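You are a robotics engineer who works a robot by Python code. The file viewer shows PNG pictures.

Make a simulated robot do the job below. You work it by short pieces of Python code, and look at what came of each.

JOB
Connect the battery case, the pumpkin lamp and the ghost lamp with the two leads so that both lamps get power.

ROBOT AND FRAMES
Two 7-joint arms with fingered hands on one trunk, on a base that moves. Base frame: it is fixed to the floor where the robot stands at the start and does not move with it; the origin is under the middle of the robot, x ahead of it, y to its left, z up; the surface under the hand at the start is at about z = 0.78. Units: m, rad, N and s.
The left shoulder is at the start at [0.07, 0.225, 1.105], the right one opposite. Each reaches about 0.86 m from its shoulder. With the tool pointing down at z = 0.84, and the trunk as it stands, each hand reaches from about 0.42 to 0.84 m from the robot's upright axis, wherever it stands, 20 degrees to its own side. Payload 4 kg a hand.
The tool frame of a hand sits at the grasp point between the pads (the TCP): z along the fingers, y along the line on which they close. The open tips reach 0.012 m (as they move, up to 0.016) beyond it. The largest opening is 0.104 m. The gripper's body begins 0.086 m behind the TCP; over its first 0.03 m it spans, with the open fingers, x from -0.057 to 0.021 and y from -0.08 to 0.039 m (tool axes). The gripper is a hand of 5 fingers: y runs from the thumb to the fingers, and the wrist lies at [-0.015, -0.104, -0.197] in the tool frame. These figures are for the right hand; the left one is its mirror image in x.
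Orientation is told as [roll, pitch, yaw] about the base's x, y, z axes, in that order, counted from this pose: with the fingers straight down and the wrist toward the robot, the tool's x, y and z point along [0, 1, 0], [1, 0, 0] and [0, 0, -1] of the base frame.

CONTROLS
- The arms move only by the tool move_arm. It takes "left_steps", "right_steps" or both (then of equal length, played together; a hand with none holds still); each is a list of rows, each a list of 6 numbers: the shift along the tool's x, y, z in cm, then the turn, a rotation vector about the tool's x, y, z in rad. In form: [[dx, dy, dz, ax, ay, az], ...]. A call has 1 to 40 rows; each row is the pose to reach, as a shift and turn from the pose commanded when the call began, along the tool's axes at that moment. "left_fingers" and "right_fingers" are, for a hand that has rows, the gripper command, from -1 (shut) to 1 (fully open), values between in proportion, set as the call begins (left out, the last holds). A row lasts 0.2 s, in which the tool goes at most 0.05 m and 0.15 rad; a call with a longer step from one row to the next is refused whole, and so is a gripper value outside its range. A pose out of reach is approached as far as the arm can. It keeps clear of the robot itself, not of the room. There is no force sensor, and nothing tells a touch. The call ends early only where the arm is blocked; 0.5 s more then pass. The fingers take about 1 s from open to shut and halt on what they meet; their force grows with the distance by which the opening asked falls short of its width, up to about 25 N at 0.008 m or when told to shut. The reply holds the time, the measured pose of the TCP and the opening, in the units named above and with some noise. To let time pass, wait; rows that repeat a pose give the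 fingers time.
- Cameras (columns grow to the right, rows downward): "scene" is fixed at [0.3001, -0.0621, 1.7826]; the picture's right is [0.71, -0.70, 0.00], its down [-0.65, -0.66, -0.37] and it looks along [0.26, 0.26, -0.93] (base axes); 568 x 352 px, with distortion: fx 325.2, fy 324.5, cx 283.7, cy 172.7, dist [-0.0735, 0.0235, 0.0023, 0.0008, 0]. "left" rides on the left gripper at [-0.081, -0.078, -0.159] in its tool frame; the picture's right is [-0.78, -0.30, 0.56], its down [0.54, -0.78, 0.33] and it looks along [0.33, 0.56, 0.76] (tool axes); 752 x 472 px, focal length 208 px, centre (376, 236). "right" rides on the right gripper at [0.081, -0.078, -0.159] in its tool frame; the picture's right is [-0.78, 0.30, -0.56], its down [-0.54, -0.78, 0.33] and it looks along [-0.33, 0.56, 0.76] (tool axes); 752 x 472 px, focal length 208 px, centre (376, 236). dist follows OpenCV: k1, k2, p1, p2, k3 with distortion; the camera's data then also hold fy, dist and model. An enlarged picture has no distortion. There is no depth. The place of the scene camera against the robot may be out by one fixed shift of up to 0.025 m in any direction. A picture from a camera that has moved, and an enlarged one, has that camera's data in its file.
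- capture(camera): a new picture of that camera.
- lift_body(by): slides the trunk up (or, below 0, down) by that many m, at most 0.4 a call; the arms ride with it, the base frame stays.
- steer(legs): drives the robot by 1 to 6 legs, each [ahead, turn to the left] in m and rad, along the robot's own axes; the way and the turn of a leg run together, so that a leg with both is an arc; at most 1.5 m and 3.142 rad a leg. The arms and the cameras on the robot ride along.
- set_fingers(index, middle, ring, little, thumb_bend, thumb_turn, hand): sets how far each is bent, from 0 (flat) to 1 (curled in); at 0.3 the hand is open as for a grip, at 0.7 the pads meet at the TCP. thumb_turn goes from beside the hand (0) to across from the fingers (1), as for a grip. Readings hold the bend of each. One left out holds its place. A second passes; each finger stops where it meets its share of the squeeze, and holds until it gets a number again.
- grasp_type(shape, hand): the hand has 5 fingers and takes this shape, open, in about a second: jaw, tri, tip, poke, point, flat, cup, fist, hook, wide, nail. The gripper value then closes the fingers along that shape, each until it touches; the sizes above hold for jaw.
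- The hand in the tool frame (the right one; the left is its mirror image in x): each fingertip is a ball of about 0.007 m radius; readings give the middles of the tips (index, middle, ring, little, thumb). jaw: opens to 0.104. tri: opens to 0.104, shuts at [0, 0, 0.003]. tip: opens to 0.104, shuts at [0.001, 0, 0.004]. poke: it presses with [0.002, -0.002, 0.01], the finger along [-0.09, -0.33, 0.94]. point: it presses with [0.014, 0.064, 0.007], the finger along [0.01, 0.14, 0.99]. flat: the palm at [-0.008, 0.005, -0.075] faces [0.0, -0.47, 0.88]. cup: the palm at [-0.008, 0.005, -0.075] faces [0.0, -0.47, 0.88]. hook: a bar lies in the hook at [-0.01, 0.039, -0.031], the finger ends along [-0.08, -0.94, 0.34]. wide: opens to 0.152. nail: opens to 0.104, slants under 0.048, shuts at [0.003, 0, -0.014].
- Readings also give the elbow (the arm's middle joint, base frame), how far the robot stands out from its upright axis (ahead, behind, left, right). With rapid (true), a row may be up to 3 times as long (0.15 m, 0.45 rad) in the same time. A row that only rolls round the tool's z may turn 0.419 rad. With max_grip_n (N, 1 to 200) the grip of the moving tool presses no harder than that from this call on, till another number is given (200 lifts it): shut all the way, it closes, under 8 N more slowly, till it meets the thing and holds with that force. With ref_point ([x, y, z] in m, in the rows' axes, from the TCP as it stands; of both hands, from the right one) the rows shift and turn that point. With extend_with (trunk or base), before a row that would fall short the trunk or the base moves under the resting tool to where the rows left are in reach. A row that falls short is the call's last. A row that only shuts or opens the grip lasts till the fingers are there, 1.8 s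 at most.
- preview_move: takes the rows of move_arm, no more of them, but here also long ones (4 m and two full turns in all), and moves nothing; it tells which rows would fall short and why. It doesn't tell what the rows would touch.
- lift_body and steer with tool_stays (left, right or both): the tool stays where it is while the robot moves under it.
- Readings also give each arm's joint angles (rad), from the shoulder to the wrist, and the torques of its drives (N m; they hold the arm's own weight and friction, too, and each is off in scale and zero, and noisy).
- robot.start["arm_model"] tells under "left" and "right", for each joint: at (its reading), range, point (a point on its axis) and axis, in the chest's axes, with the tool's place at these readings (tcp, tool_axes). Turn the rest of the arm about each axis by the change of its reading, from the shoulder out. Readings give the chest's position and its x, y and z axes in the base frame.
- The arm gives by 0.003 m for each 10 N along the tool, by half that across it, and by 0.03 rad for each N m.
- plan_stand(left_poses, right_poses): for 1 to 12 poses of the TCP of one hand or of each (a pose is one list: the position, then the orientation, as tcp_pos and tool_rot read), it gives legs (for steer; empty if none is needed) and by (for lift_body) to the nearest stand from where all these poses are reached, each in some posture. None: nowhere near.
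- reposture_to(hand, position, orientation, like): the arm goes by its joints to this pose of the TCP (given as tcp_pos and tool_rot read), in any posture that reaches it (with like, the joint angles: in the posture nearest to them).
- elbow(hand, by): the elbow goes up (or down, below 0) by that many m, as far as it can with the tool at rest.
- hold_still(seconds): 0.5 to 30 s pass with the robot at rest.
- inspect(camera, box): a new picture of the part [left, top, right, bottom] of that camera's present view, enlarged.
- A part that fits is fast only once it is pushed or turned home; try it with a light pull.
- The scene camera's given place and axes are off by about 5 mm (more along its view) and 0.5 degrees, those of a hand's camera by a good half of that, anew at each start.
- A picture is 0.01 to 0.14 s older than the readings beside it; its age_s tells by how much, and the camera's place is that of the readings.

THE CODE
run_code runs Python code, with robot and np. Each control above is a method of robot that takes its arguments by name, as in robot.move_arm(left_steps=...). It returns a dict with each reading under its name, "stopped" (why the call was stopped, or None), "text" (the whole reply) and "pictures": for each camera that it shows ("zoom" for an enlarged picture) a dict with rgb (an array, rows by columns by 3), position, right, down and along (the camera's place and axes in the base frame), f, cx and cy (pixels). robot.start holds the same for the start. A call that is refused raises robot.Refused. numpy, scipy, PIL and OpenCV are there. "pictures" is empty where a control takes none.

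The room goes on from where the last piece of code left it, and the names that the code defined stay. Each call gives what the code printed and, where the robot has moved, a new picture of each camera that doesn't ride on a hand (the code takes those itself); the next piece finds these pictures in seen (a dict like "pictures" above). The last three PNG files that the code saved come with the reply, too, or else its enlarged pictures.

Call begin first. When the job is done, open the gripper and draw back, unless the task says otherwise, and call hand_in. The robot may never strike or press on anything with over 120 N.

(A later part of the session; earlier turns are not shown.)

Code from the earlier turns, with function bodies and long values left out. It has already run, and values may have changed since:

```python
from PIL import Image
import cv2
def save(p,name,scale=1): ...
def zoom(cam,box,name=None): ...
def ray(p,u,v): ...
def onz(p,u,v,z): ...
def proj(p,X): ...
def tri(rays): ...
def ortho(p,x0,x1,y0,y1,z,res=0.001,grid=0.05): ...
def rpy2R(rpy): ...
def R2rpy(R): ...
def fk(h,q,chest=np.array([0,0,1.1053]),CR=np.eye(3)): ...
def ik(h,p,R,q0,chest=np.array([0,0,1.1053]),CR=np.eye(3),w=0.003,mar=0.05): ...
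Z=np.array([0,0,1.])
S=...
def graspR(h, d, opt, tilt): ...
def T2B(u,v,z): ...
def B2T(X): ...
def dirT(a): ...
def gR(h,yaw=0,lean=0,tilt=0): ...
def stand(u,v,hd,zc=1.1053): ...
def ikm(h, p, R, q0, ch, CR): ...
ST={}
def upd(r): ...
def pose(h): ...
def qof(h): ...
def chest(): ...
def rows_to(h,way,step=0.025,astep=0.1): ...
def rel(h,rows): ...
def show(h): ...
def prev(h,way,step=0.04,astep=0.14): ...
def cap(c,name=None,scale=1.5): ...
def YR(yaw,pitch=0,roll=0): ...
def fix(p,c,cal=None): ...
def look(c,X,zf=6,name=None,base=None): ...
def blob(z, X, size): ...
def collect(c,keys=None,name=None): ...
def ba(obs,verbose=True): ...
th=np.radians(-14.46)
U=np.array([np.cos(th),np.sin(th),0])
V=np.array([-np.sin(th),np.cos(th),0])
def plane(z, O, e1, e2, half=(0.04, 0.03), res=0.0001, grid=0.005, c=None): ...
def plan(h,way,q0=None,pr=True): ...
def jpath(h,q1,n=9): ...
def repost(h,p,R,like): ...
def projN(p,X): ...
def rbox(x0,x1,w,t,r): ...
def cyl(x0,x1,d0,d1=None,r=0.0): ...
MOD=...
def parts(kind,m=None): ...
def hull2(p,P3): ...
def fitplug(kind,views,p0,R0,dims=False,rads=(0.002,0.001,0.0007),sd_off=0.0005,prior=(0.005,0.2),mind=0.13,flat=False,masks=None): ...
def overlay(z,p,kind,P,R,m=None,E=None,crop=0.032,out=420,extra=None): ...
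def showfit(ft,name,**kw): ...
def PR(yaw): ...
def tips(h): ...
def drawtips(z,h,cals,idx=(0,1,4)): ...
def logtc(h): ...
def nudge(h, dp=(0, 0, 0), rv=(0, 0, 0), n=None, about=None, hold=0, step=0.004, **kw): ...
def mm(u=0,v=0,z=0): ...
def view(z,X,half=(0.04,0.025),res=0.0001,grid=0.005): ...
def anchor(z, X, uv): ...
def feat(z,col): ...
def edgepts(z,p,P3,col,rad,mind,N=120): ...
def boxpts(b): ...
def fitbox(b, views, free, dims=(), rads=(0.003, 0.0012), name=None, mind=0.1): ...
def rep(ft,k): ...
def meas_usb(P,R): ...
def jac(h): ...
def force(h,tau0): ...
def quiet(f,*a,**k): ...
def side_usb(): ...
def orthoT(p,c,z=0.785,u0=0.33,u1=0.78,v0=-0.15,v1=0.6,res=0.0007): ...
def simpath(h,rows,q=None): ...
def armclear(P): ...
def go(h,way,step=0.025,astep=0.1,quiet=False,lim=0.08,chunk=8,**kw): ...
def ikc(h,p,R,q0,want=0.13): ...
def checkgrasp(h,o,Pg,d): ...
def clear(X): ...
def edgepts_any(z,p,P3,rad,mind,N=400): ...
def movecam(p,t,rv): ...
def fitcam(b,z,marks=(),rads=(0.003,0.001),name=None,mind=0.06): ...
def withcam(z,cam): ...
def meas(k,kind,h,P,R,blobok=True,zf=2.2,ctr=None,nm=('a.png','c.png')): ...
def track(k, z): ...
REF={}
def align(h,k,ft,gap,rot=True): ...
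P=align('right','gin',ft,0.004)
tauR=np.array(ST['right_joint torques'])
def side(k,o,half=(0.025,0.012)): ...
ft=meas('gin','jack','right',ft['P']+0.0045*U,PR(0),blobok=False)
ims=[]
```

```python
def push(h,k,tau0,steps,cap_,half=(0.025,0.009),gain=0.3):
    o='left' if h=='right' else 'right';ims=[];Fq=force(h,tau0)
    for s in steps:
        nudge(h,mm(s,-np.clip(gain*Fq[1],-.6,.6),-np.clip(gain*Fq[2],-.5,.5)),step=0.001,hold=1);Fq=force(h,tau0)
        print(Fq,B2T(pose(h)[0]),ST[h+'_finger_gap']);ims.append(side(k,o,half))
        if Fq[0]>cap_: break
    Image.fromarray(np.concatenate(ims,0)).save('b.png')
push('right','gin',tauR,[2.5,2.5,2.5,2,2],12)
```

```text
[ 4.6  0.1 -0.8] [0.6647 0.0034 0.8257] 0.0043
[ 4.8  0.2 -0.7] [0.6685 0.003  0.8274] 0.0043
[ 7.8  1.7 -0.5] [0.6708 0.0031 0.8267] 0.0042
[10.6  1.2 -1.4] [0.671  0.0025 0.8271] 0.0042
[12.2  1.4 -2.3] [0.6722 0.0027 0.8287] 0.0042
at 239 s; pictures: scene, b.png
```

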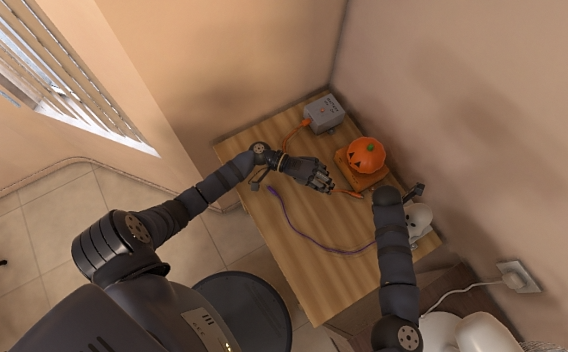

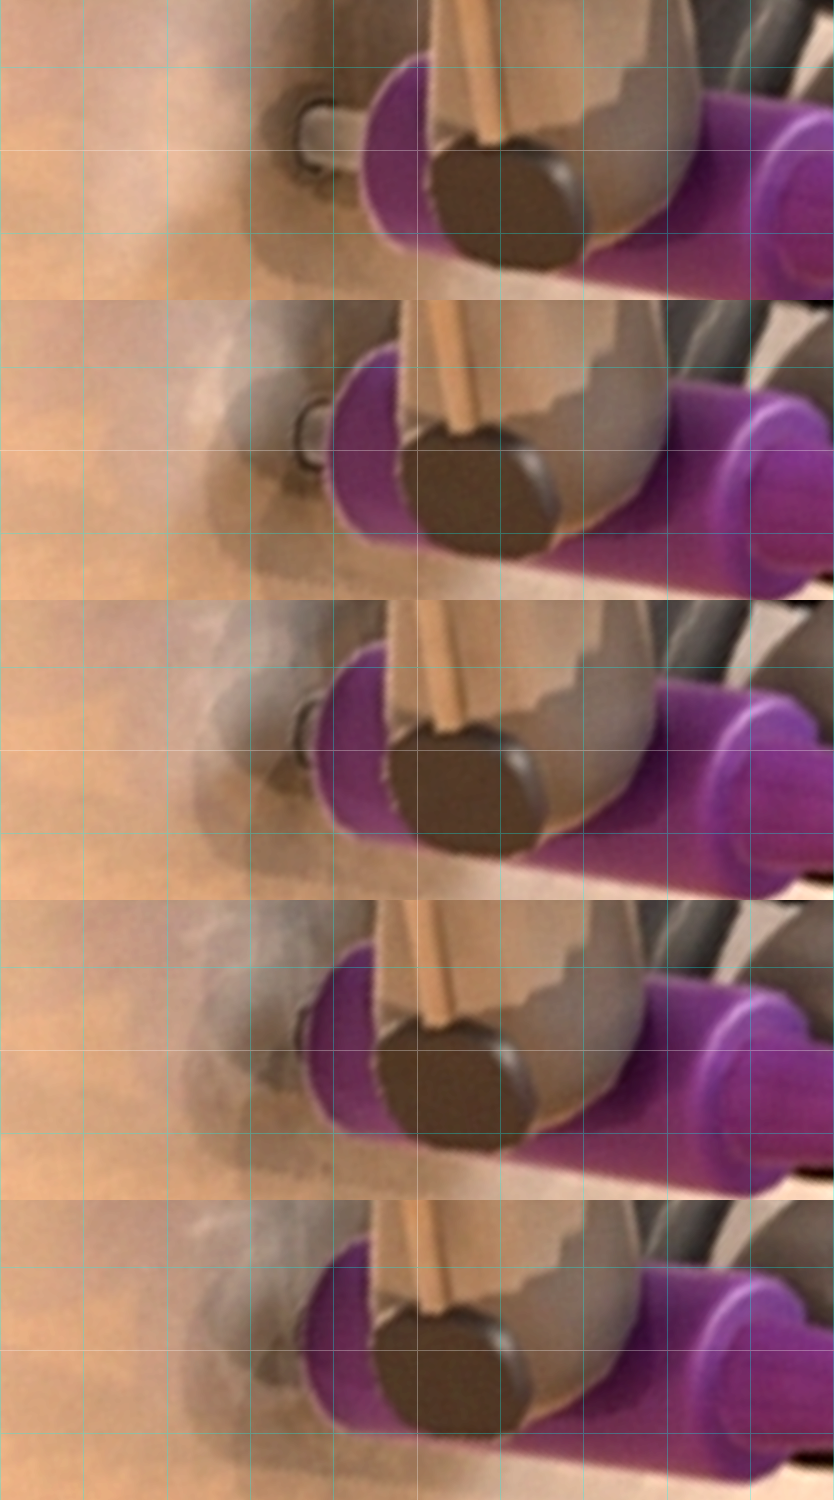

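```python
ft=meas('gin','jack','right',S['gin']-0.004*U,PR(0),blobok=False)
show('right');print(ST['right_fingertips'])
look('left',S['gin']-0.01*U+0.02*Z,6,'b.png')
```

```text
match 0.58 left anchor shift mm [0.1536 1.4455]
right cam shift mm [-0.4 -2.7 -0.7] turn [-0.0034  0.0006 -0.    ] 174
front T [0.6893 0.0033 0.8214] yaw 0.012 pitch(up) -0.031 roll -0.000 off [ 0.01 -0.   -0.02  0.01] {'L': 0.03, 'w': 0.012, 'l': 0.013, 'tw': 0.0035}
tip - socket mm [ 9.65 -0.49 -0.04]
right T [0.6722 0.0027 0.8287] rpy [0.034, 0.149, -1.837] q [ 1.27 -0.   -1.62  0.84  1.09 -1.74  2.59] elbT [ 0.469 -0.162  1.11 ] gap 0.0042 chest z 1.2094
[[0.0079, 0.0068, 0.0043], [-0.0092, 0.0079, 0.0037], [-0.0247, -0.0041, -0.0662], [-0.0367, -0.0054, -0.0697], [-0.0015, -0.0122, 0.0027]]
at 239 s; pictures: a.png, c.png, b.png
```

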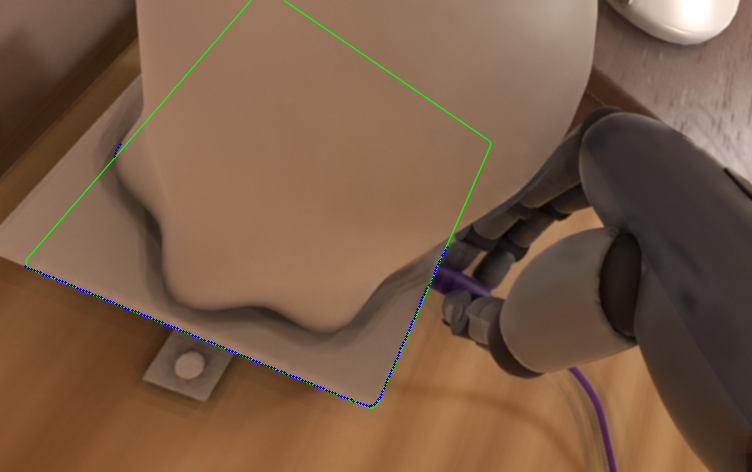

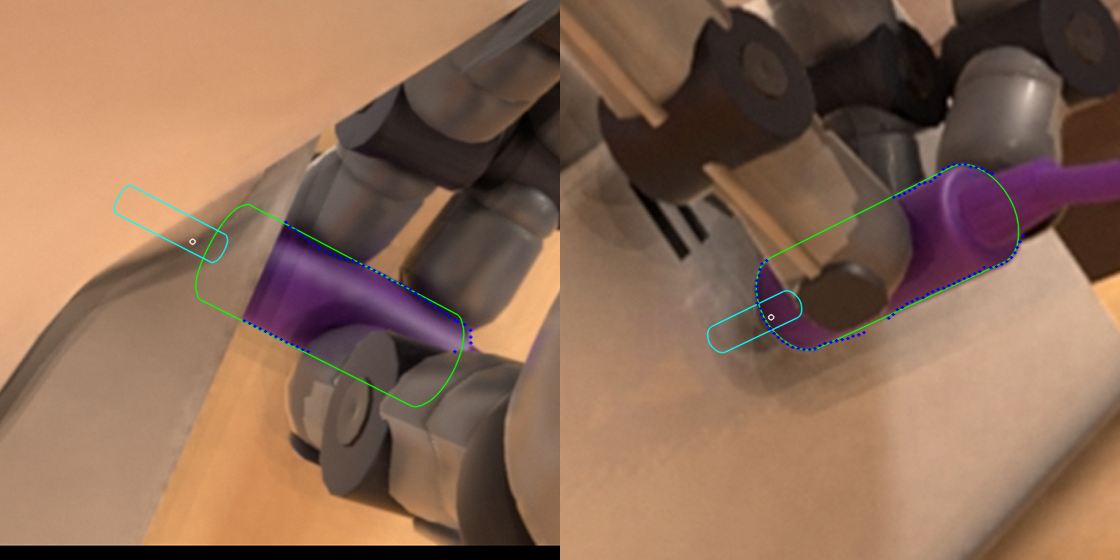

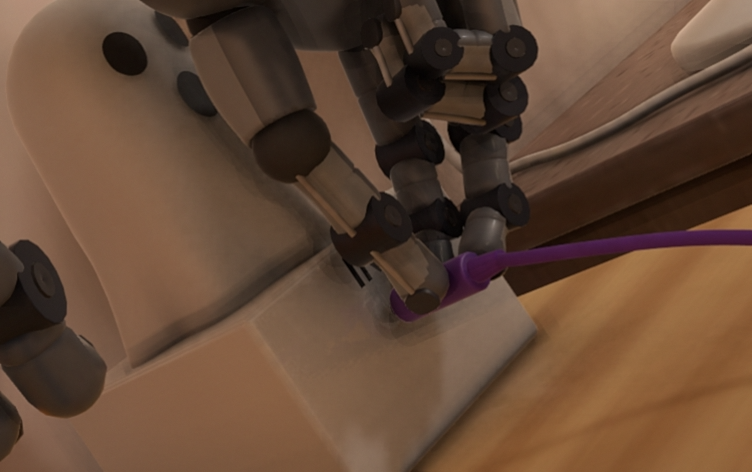

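```python
def side(k,o,half=(0.025,0.012)):
    z=look(o,S[k]-0.01*U,6);r=REF[k]
    zb=look.__globals__.get('_dummy')
    z=quiet(trackbox,k,z);return view(z,S[k]-0.008*U,half,0.00006)
def trackbox(k,z):
    # anchor by the lower edge region of the box face, matched to the reference picture
    ref=REF[k];O=S[k]+TRO[k]
    a=view(ref,O,(0.016,0.010),0.0001,0).mean(2).astype(np.float32);b=view(z,O,(0.022,0.016),0.0001,0).mean(2).astype(np.float32)
    hp=lambda g:np.log(g+10)-cv2.GaussianBlur(np.log(g+10),(0,0),12)
    c=cv2.matchTemplate(hp(b),hp(a),cv2.TM_CCOEFF_NORMED);j,i=np.unravel_index(np.argmax(c),c.shape)
    p=fix(z,z['cam']);dd=O-p['position'];dd/=np.linalg.norm(dd);e1=np.cross(dd,Z);e1/=np.linalg.norm(e1);e2=np.cross(e1,dd)
    Xs=O+e1*(i-(c.shape[1]-1)/2)*1e-4-e2*(j-(c.shape[0]-1)/2)*1e-4
    print('match %.2f'%c.max(),end=' ');return anchor(z,O,proj(p,Xs))
TRO={'gin':mm(0,-50,-32)}
_=trackbox('gin',look('left',S['gin']-0.01*U,6))
ims=[side('gin','left',(0.025,0.009))]
for dp,rv in [(mm(0,0,-1.3),-0.012*V),(mm(1.5,0,-0.2),np.zeros(3)),(mm(1.5,0,0),np.zeros(3))]:
    nudge('right',dp,rv=rv,step=0.001,hold=1);Fq=force('right',tauR);print(Fq,B2T(pose('right')[0]));ims.append(side('gin','left',(0.025,0.009)))
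    if Fq[0]>15: break
Image.fromarray(np.concatenate(ims,0)).save('b.png')
```

```text
match 0.94 left anchor shift mm [0.2115 1.4222]
[ 9.3  0.9 -1.1] [0.6733 0.0023 0.8273]
[ 9.1  0.1 -1.2] [0.6736 0.0008 0.8263]
[10.6  0.8 -1.3] [0.6753 0.0017 0.8263]
at 242 s; pictures: scene, b.png
```

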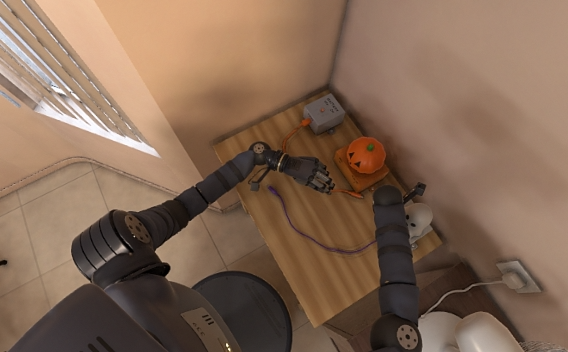

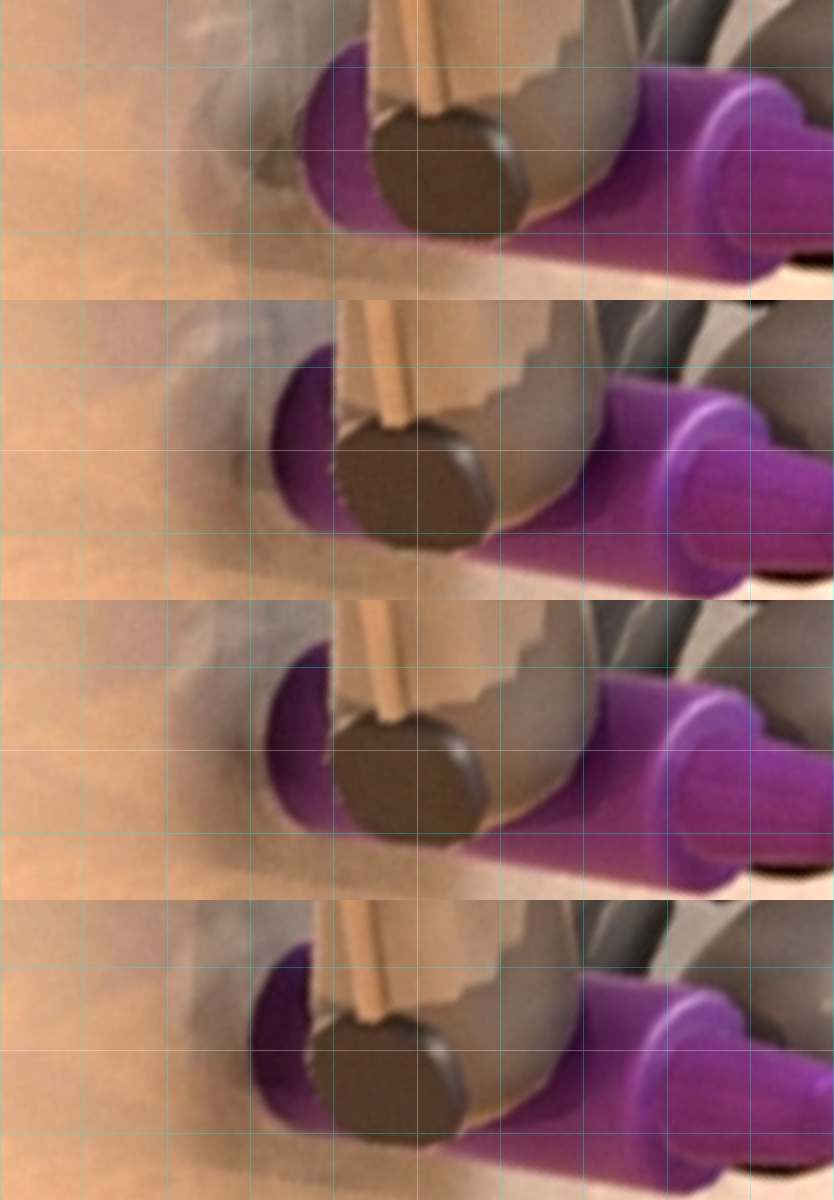

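```python
push('right','gin',tauR,[1.5,1.5],15,gain=0)
```

```text
[12.8  1.3 -2.3] [0.6756 0.0016 0.8262] 0.0029
[15.8  2.9 -2.3] [0.6763 0.0018 0.8275] 0.0029
at 244 s; pictures: scene, b.png
```

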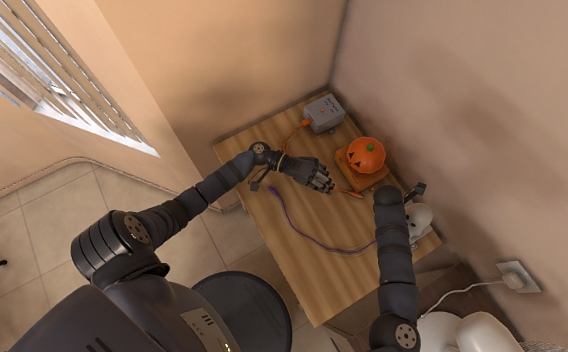

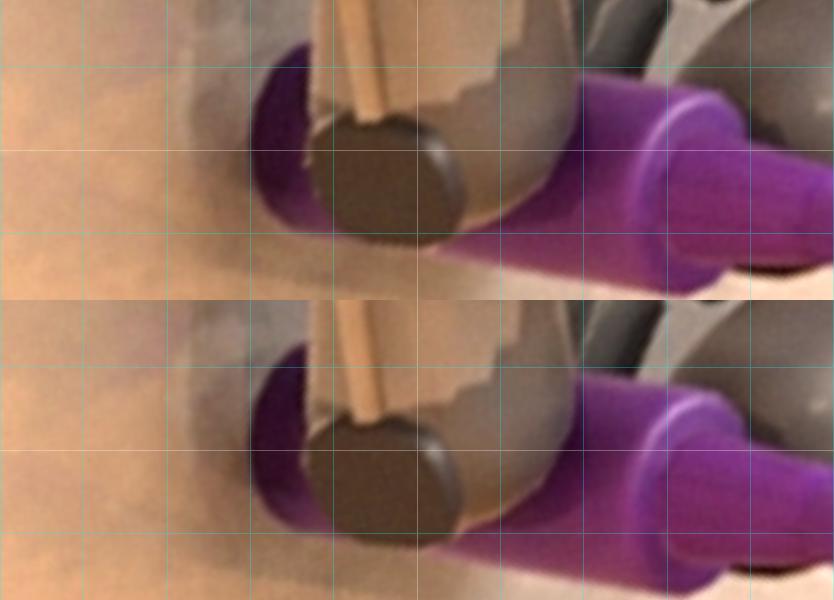

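```python
def unload(h,tau0):
    for i in range(8):
        Fq=force(h,tau0)
        if Fq[0]<0.3: break
        nudge(h,mm(-np.clip(Fq[0]*0.35,1,5),0,0),step=0.0015,hold=1);print(force(h,tau0),end=' ')
    print()
def gapview(h,k,name):
    c=cap(h);cu=B2T(fix(c,h)['position']);nudge(h,T2B(0.688-cu[0],0,0),step=0.01)
    z=look(h,S[k]-0.01*U,6);Image.fromarray(plane(z,S[k]+0.003*Z,U,V,(0.04,0.02),0.00008)).save(name)
unload('right',tauR)
nudge('right',n=4,right_fingers=-0.4)
nudge('right',mm(-4,0,50),step=0.008)
gapview('right','gin','a.png')
Image.fromarray(side('gin','left')).save('b.png');show('right')
```

```text
[ 7.3  0.8 -2.6] [ 3.1 -1.8 -2.3] [-0.2 -2.8 -2.8] 
right T [0.617  0.0019 0.8772] rpy [0.049, 0.156, -1.841] q [ 1.3   0.14 -1.55  1.27  1.13 -1.93  2.83] elbT [ 0.48  -0.211  1.126] gap 0.0322 chest z 1.2109
at 252 s; pictures: scene, a.png, b.png
```

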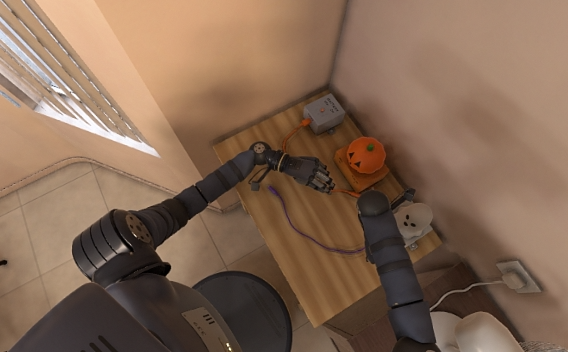

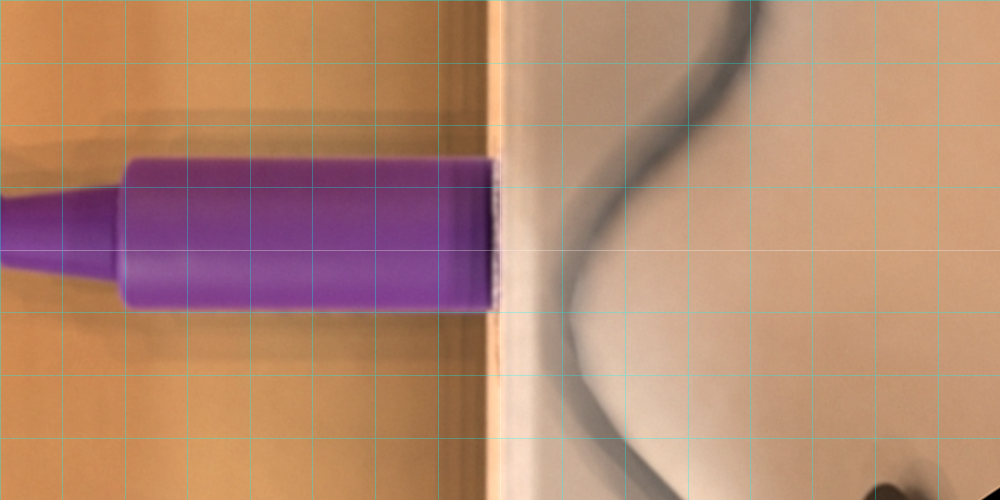

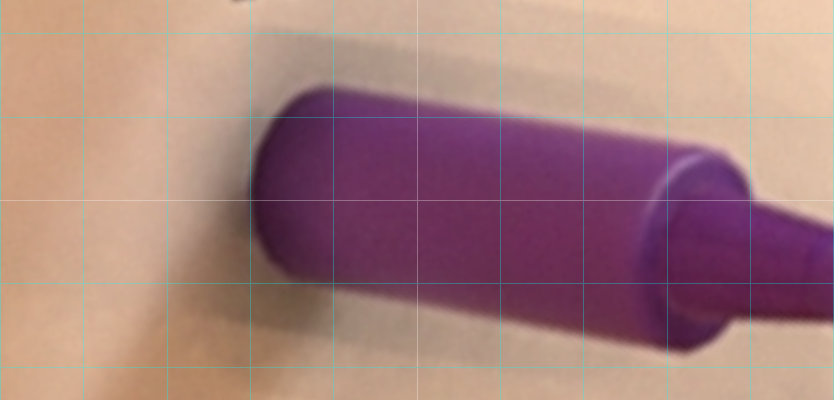

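```python
go('left',[(T2B(0.57,0.31,0.92),YR(-0.6,-0.5))])
go('right',[(T2B(0.58,0.06,0.89),gR('right',0.1)),(T2B(0.56,0.11,0.89),YR(-0.8,0)),(T2B(0.55,0.14,0.90),YR(-0.1,-0.2))])
upd(robot.elbow(hand='right',by=-0.13));show('right')
go('right',[(T2B(0.53,0.06,0.90),YR(0.3,-0.7)),(T2B(0.53,0.02,0.89),YR(0.45,-0.85))],right_fingers=-0.65)
Image.fromarray(orthoT(cap('left'),'left')).save('b.png');cap('right','right.png')
```

```text
err mm [-1.2  0.5  1.2] pred elb [0.123 0.461 0.977] clear 0.134 wall
left T [0.5688 0.3105 0.9212] rpy [0.005, -0.501, -0.852] q [ 0.08  0.76 -0.04  1.89  1.36 -0.83 -0.6 ] elbT [0.123 0.455 0.97 ] gap 0.0177 chest z 1.2109
err mm [ 0.9 -0.  -1.8] pred elb [ 0.476 -0.129  1.214] clear 0.091 fan
right T [0.5509 0.14   0.8982] rpy [-0.001, -0.2, -0.35] q [ 1.31 -0.01 -1.75  1.68  0.5  -1.75  1.92] elbT [ 0.471 -0.162  1.12 ] gap 0.0322 chest z 1.2111
right T [0.5509 0.1391 0.8994] rpy [-0.001, -0.198, -0.352] q [ 0.86 -0.03 -1.31  1.68 -0.03 -1.87  1.44] elbT [ 0.404 -0.164  0.998] gap 0.0322 chest z 1.2108
!! not moved: predicted clearance (np.float64(0.0738726378174175), 'fan') elbow [array([ 0.41, -0.19,  1.  ]), array([ 0.4 , -0.25,  0.99]), array([ 0.4 , -0.32,  1.  ]), array([ 0.37, -0.39,  1.03])]
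at 260 s; pictures: scene, b.png, right.png
```

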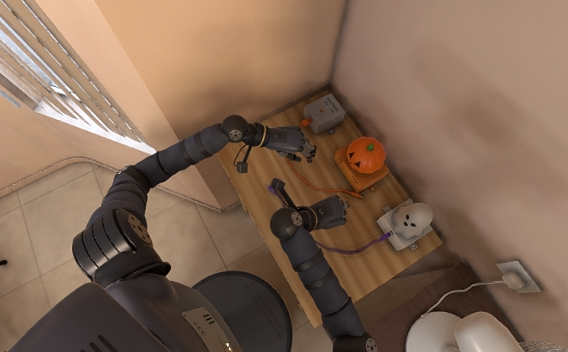

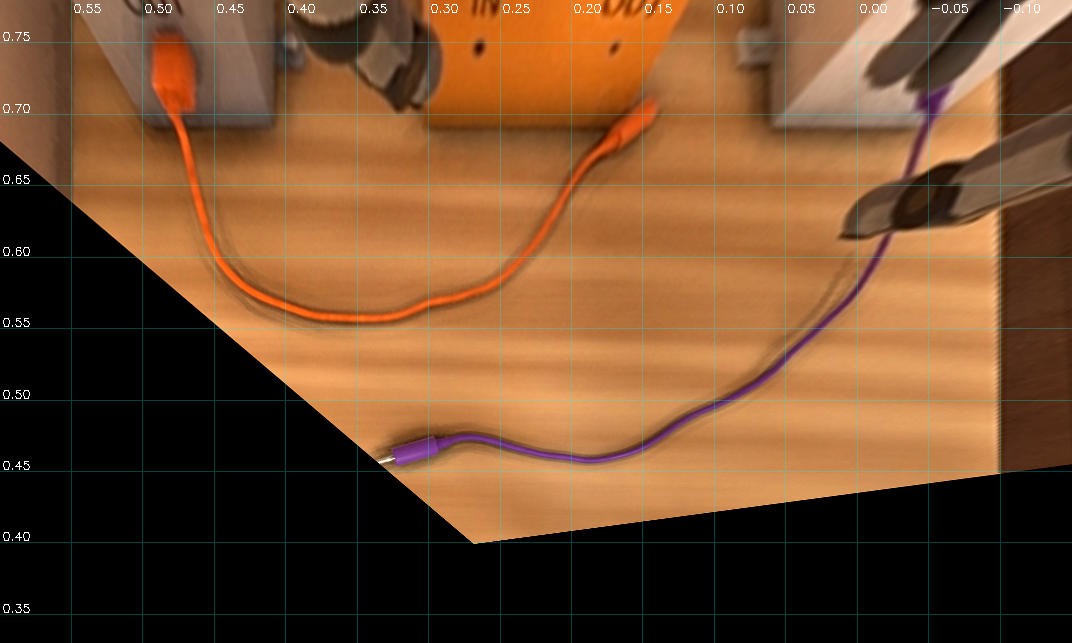

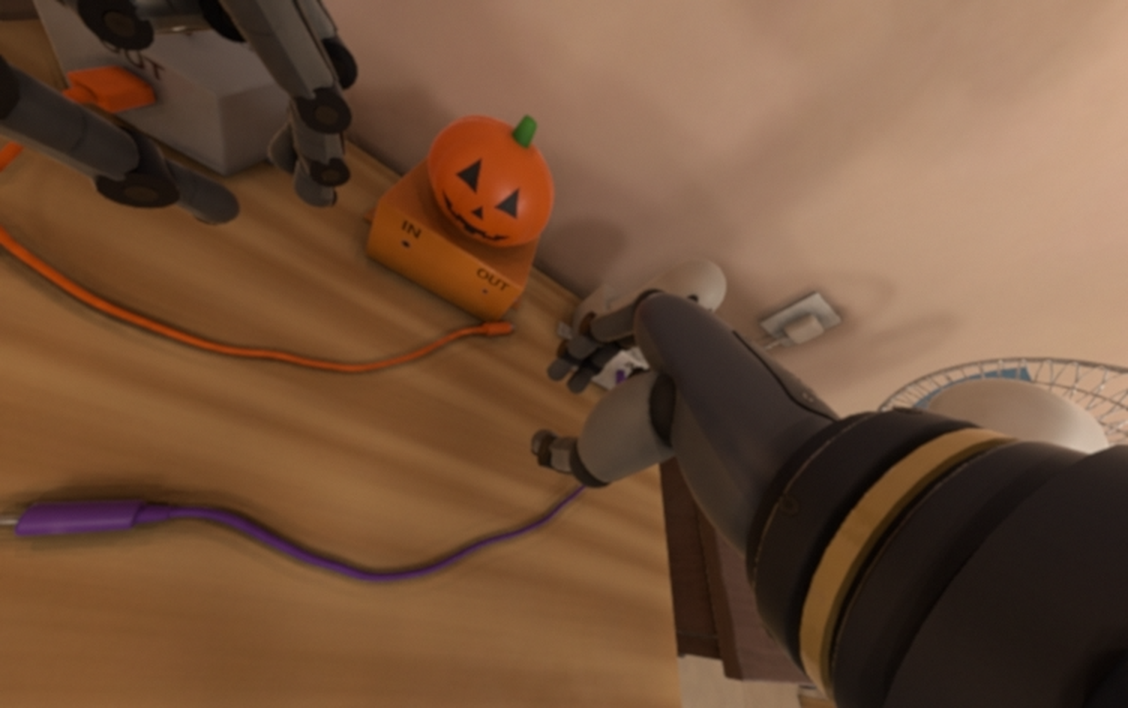

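```python
upd(robot.elbow(hand='right',by=-0.06));show('right')
upd(robot.steer(legs=[[0,-0.16]]));print(ST['robot x, y, heading'][2]-th);show('left');show('right')
go('right',[(T2B(0.53,0.03,0.90),YR(0.3,-0.7)),(T2B(0.53,0.02,0.89),YR(0.45,-0.85))],right_fingers=-0.65)
go('left',[(T2B(0.59,0.27,0.85),YR(-0.2))],left_fingers=-0.2)
cap('right','right.png');cap('left','left.png')
```

```text
right T [0.5509 0.1394 0.8993] rpy [-0.001, -0.198, -0.352] q [ 0.61 -0.13 -1.08  1.68 -0.34 -1.81  1.16] elbT [ 0.345 -0.139  0.95 ] gap 0.0322 chest z 1.2107
-0.04062539016161992
left T [0.6115 0.2265 0.9202] rpy [0.001, -0.499, -1.012] q [ 0.08  0.76 -0.05  1.89  1.37 -0.83 -0.61] elbT [0.194 0.444 0.973] gap 0.0177 chest z 1.2107
right T [0.5667 0.0631 0.8997] rpy [-0.001, -0.199, -0.51] q [ 0.61 -0.12 -1.08  1.68 -0.34 -1.81  1.17] elbT [ 0.319 -0.179  0.952] gap 0.0322 chest z 1.2107
err mm [0.8 1.  0.7] pred elb [ 0.262 -0.388  0.956] clear 0.122 cab
right T [0.5308 0.021  0.8907] rpy [0.003, -0.845, 0.194] q [ 0.54  0.54 -1.42  2.03 -0.86 -0.92  1.51] elbT [ 0.269 -0.388  0.959] gap 0.0194 chest z 1.2106
err mm [1.4 0.2 1.1] pred elb [0.216 0.423 0.96 ] clear 0.151 wall
left T [0.5914 0.2702 0.8511] rpy [0.002, 0.002, -0.451] q [ 0.18  0.68 -0.18  1.95  0.6  -1.28  0.24] elbT [0.215 0.421 0.959] gap 0.0401 chest z 1.2106
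at 269 s; pictures: scene, right.png, left.png
```

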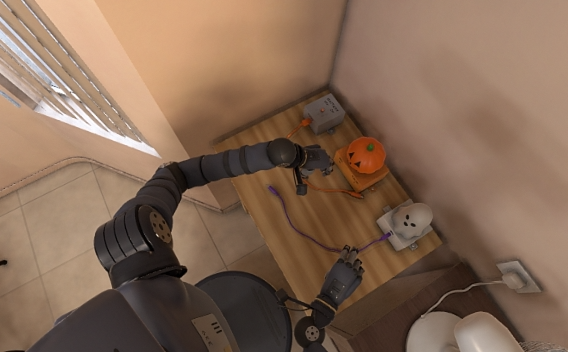

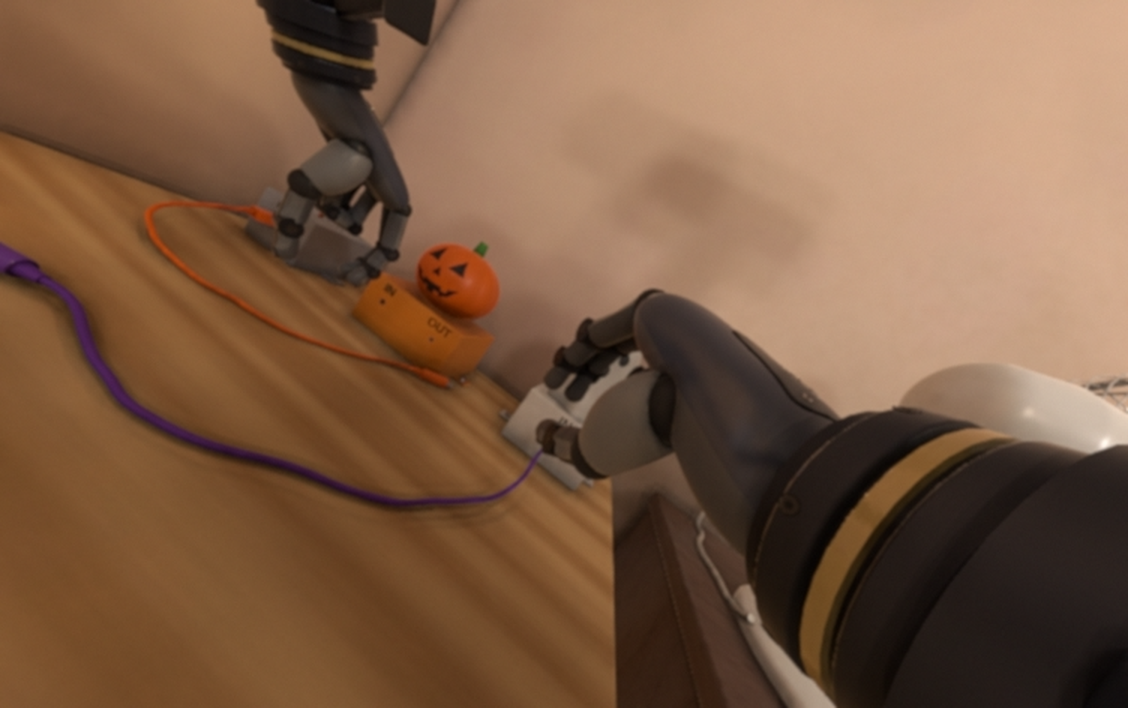

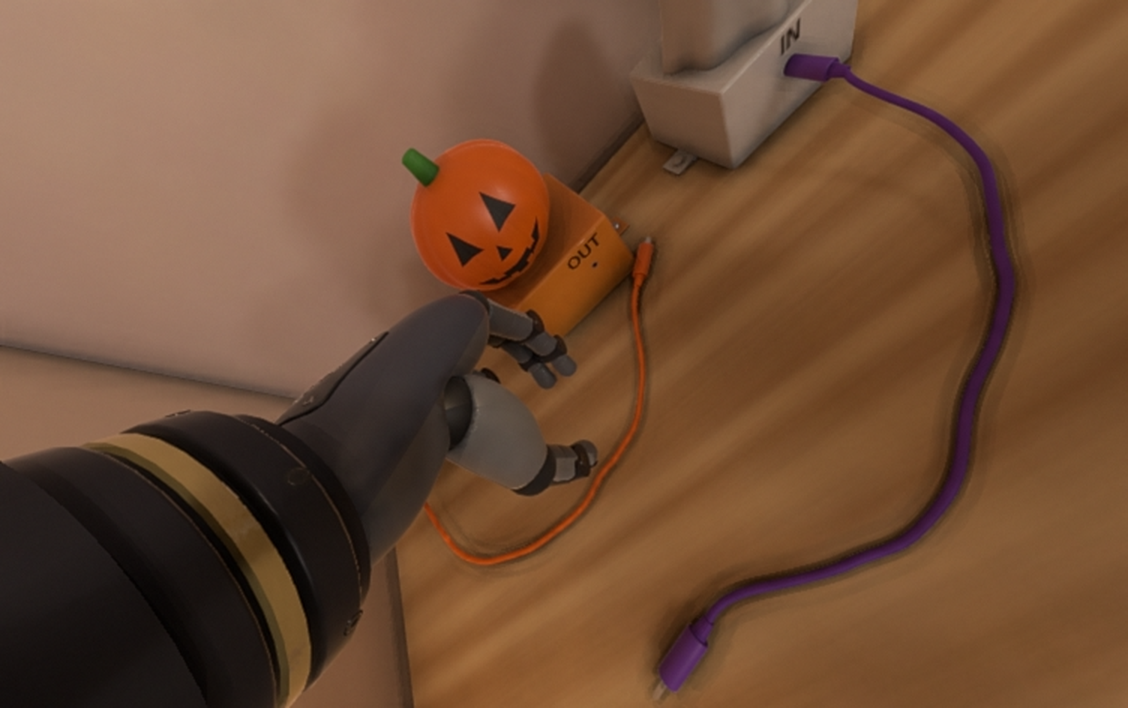

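```python
go('left',[(T2B(0.594,0.239,0.815),YR(0.4)),(T2B(0.594,0.239,0.797),YR(0.4))],step=0.01,left_fingers=-0.55)
tauL=np.array(ST['left_joint torques']);p=pose('left')[0];print(np.array([B2T(t) for t in tips('left')[[0,1,4]]]))
nudge('left',T2B(0,0,0.7922-p[2]),step=0.002,hold=1);print(force('left',tauL))
p=pose('left')[0];z=look('right',p,5);Image.fromarray(view(z,p-0.004*Z,(0.04,0.025))).save('a.png')
nudge('left',mm(-35,0,0),step=0.005);print(force('left',tauL))
look('left',pose('left')[0]+0.03*U,2,'b.png')
```

```text
err mm [-2.2  1.2 -0.4] pred elb [0.219 0.334 0.91 ] clear 0.167 table
left T [0.5918 0.2402 0.7966] rpy [-0.002, 0.0, 0.146] q [ 0.16  0.38 -0.28  1.89 -0.03 -1.45  0.79] elbT [0.216 0.333 0.91 ] gap 0.0228 chest z 1.2103
[[0.612  0.2388 0.792 ]
 [0.6056 0.2541 0.7922]
 [0.573  0.2328 0.7935]]
[ 0.1 -0.3 -0.3]
[-0.6  0.3 -0.8]
at 274 s; pictures: scene, a.png, b.png
```

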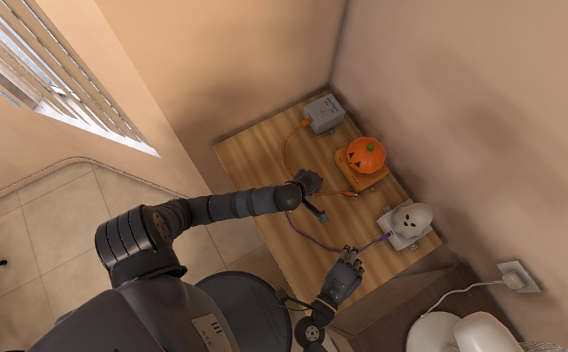

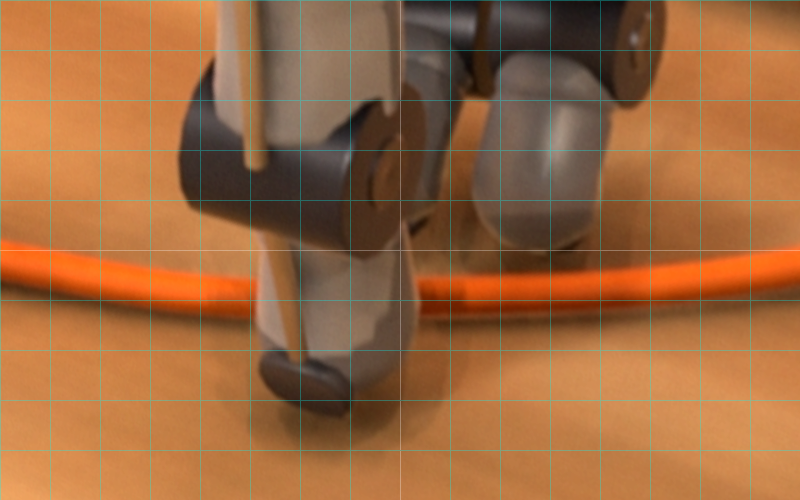

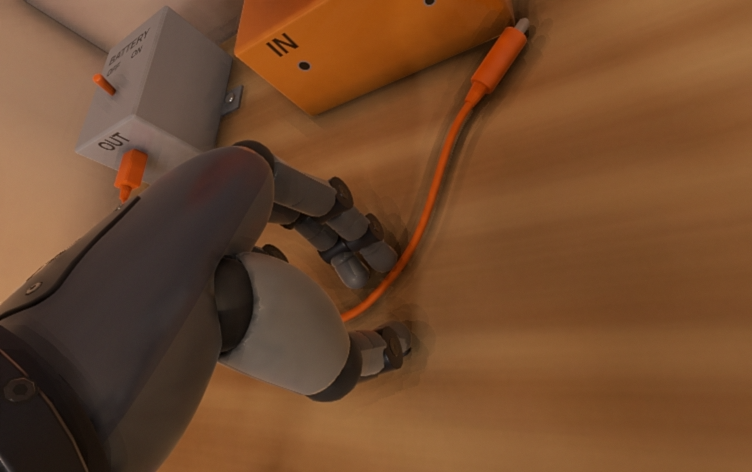

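```python
nudge('left',mm(-42,5,0),step=0.005);print(force('left',tauL))
look('left',pose('left')[0]+0.03*U,2,'a.png')
nudge('left',mm(3,0,50),step=0.01)
go('left',[(T2B(0.55,0.28,0.90),YR(0.3))])
Image.fromarray(orthoT(cap('left'),'left')).save('b.png');cap('right','right.png')
```

```text
[-0.9  0.2 -1.1]
err mm [-1.2  0.5  0.3] pred elb [0.212 0.383 0.932] clear 0.205 wall
left T [0.5488 0.2805 0.9003] rpy [-0.002, -0.001, 0.051] q [ 0.14  0.53 -0.09  2.21  0.23 -1.7   0.65] elbT [0.215 0.379 0.928] gap 0.0228 chest z 1.2106
at 281 s; pictures: scene, a.png, b.png, right.png
```

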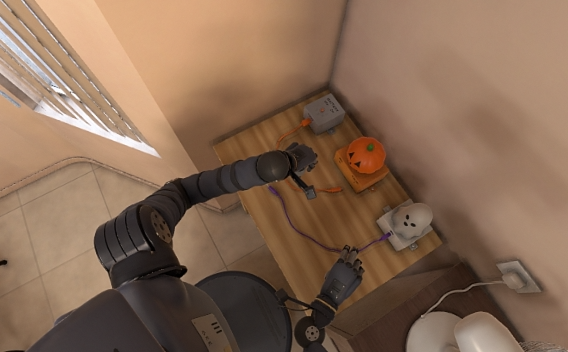

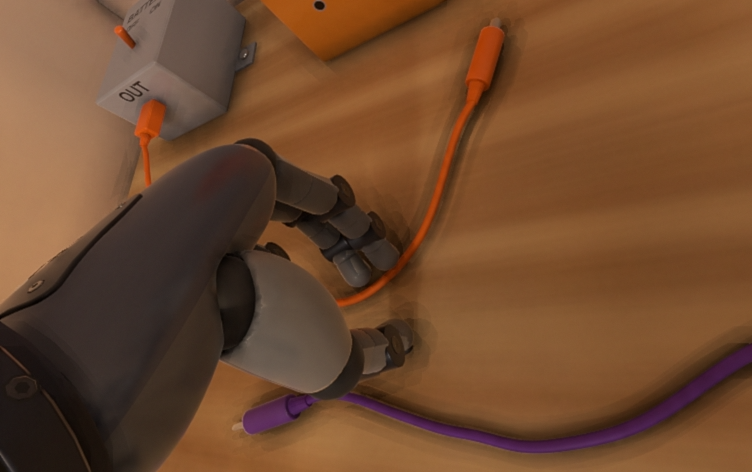

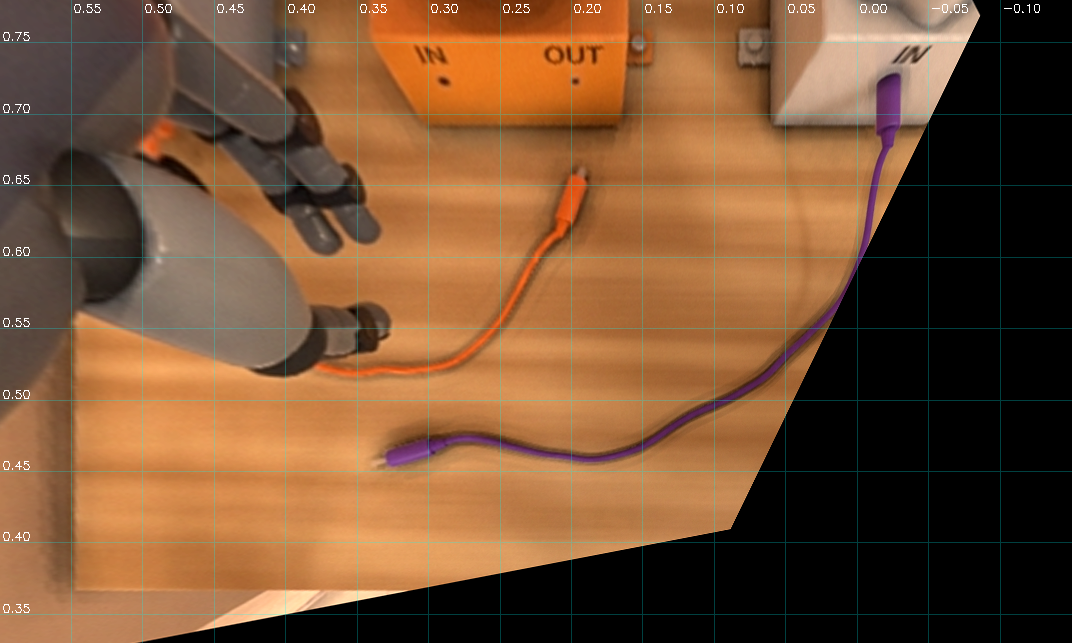

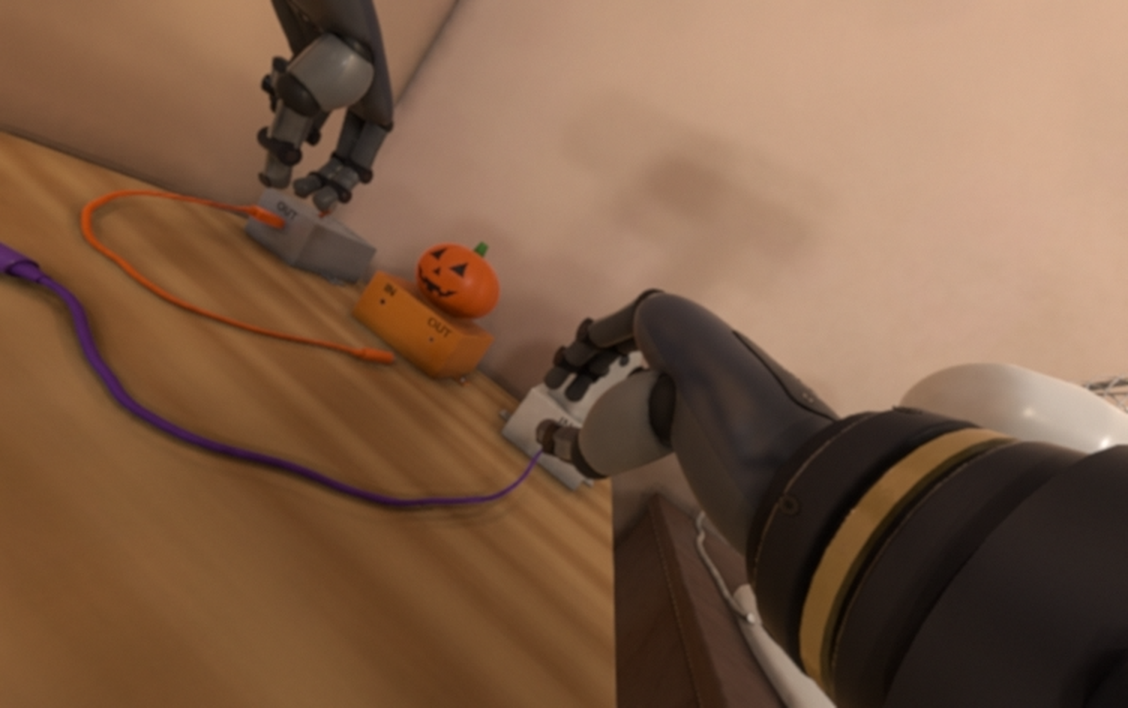

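```python
Pb=T2B(0.652,0.195,0.7866);yb=-0.35
zl0=look('left',Pb-0.012*U,6)
go('left',[(T2B(0.60,0.23,0.88),YR(0.5))],left_fingers=-0.45)
upd(robot.elbow(hand='left',by=0.12));show('left')
go('left',[(T2B(0.62,0.195,0.84),gR('left',yb,0,0.04))])
zl=look('left',Pb-0.012*U,6);zr=look('right',Pb-0.012*U,6)
MOD['barrel'].update(L=0.030,w=0.012,l=0.010,tw=0.0055)
fb=fitplug('barrel',[zl,zr,zl0],Pb,PR(yb),flat=True,dims=True,rads=(0.004,0.003,0.002,0.0008),prior=(0.003,0.2),sd_off=0.001);showfit(fb,'a.png',out=450)
```

```text
err mm [ 2.2 -0.7 -0.2] pred elb [0.266 0.323 0.921] clear 0.172 table
left T [0.6022 0.2293 0.8798] rpy [0.0, 0.0, 0.249] q [ 0.32  0.35 -0.3   1.99 -0.05 -1.76  0.82] elbT [0.266 0.319 0.921] gap 0.0278 chest z 1.2106
left T [0.602  0.2297 0.88  ] rpy [0.001, 0.002, 0.246] q [ 0.71  0.82 -0.94  1.99  0.4  -1.65  1.41] elbT [0.317 0.44  1.034] gap 0.0278 chest z 1.2106
err mm [-1.6  0.6  0.3] pred elb [0.381 0.357 1.025] clear 0.150 wall
left T [0.6184 0.1956 0.8403] rpy [-0.046, -0.007, 0.97] q [ 0.78  0.49 -1.02  1.64  0.29 -2.    2.02] elbT [0.368 0.35  1.012] gap 0.0278 chest z 1.2105
Traceback (most recent call last):
  File "code81", line 9, in <module>
    fb=fitplug('barrel',[zl,zr,zl0],Pb,PR(yb),flat=True,dims=True,rads=(0.004,0.003,0.002,0.0008),prior=(0.003,0.2),sd_off=0.001);showfit(fb,'a.png',out=450)
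  File "code22", line 59, in fitplug
    s=least_squares(f,x,x_scale=np.r_[[1e-3]*3,[0.05]*3,[1e-3]*(2*n+len(dk))],diff_step=None,max_nfev=40);x=s.x
  File "code22", line 56, in f
    res=np.concatenate(res);res=np.sign(res)*np.sqrt(np.log1p(res**2))*0.5
ValueError: need at least one array to concatenate
at 291 s; pictures: scene, 674_zoom.png, 679_zoom.png, 681_zoom.png
```

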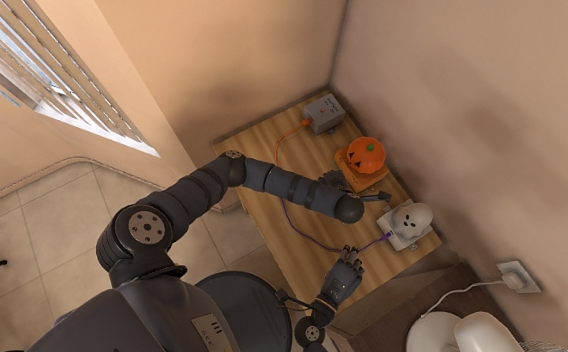

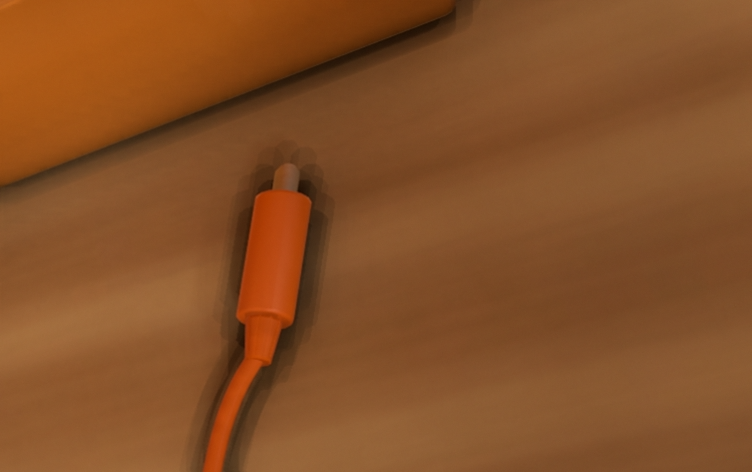

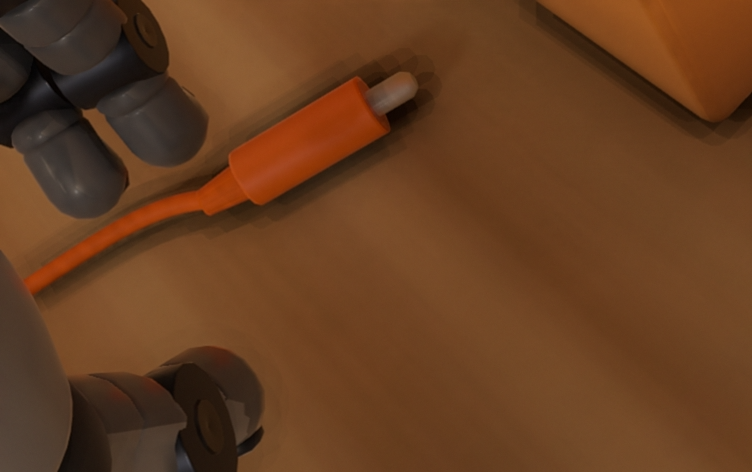

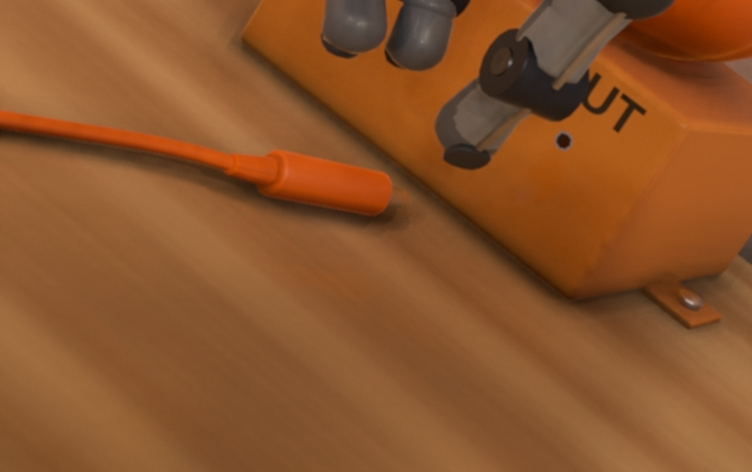

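```python
print(B2T(Pb),U,V)
for nm,uvs in {'front':[(283,200),(374,104),(385,195)],'rear':[(266,317),(246,178),(274,174)]}.items():
    X,e=tri([ray(fix(z,z['cam']),*uv) for z,uv in zip([zl0,zl,zr],uvs)]);print(nm,B2T(X),e)
    if nm=='front': Pf=X
    else: Pr=X
dd=B2T(Pf-Pr);yb=np.arctan2(dd[1],dd[0]);print(yb)
fb=fitplug('barrel',[zl,zr,zl0],Pf,PR(yb),flat=True,dims=True,rads=(0.004,0.003,0.002,0.0008),prior=(0.003,0.2),sd_off=0.001);showfit(fb,'a.png',out=450)
```

```text
[0.652  0.195  0.7866] [ 0.9683 -0.2497  0.    ] [0.2497 0.9683 0.    ]
front [0.6579 0.212  0.7893] [0.0012602833665524612, 0.0013147611911715298, 0.0005612021550734474]
rear [0.6301 0.2225 0.7886] [0.0014651938861033568, 0.0014055040343075682, 0.0003534718768018376]
-0.3635738878486867
front T [0.6575 0.2125 0.7891] yaw -0.347 pitch(up) 0.005 roll -0.000 off [ 0.12 -1.47 -0.82 -0.16  1.27  0.25] {'L': np.float64(0.0301), 'w': np.float64(0.0124), 'l': 0.01, 'tw': 0.0055}
at 291 s; pictures: a.png
```

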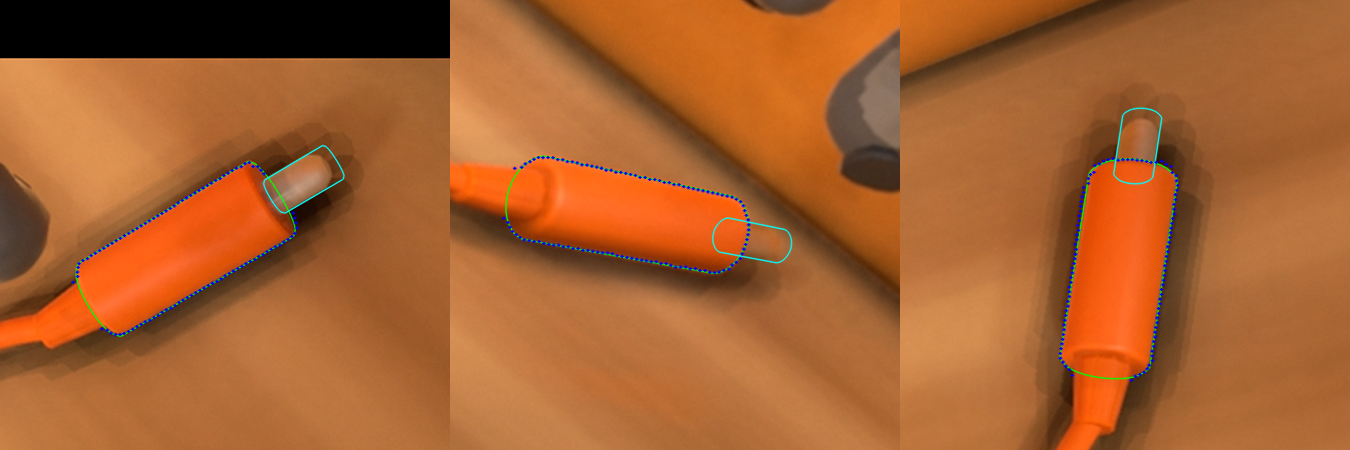

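```python
MOD['barrel'].update(l=0.009)
upd(robot.hold_still(seconds=1.5))
zr=look('right',fb['P'],6);b=blob(zr,S['pout'],0.004);zra=anchor(zr,S['pout'],b[1])
zl=look('left',fb['P']-0.012*U,6)
fb=fitplug('barrel',[zl,zra],fb['P'],fb['R'],flat=True,rads=(0.004,0.002,0.0008),prior=(0.003,0.2),sd_off=0.0005);showfit(fb,'a.png',out=450)
upd(robot.elbow(hand='left',by=0.06));show('left')
d=dirT(-0.347);Pg=fb['P']-0.0182*d;Pg[2]=0.7975;Rg=gR('left',-0.347,0,0.04)
go('left',[(Pg+0.025*Z,Rg),(Pg,Rg)],step=0.008)
checkgrasp('left','right',Pg,d)
```

```text
right anchor shift mm [ 0.1364 -0.2657]
front T [0.6578 0.2133 0.7884] yaw -0.359 pitch(up) 0.010 roll -0.000 off [ 0.06 -0.69 -0.2   0.41] {'L': 0.03, 'w': 0.012, 'l': 0.009, 'tw': 0.0055}
left T [0.6184 0.1952 0.8405] rpy [-0.045, -0.008, 0.967] q [ 1.05  0.58 -1.4   1.65  0.61 -1.9   2.27] elbT [0.402 0.371 1.066] gap 0.0278 chest z 1.2097
err mm [-1.  -1.  -2.1] pred elb [0.398 0.369 1.061] clear 0.203 wall
left T [0.6397 0.2186 0.7954] rpy [-0.041, 0.007, 0.974] q [ 1.    0.57 -1.4   1.49  0.56 -1.74  2.21] elbT [0.393 0.369 1.056] gap 0.0278 chest z 1.2098
[[0.6559 0.2364 0.7917]
 [0.6402 0.2405 0.7913]
 [0.6325 0.1974 0.7924]] 0.0278
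at 296 s; pictures: scene, a.png, b.png
```

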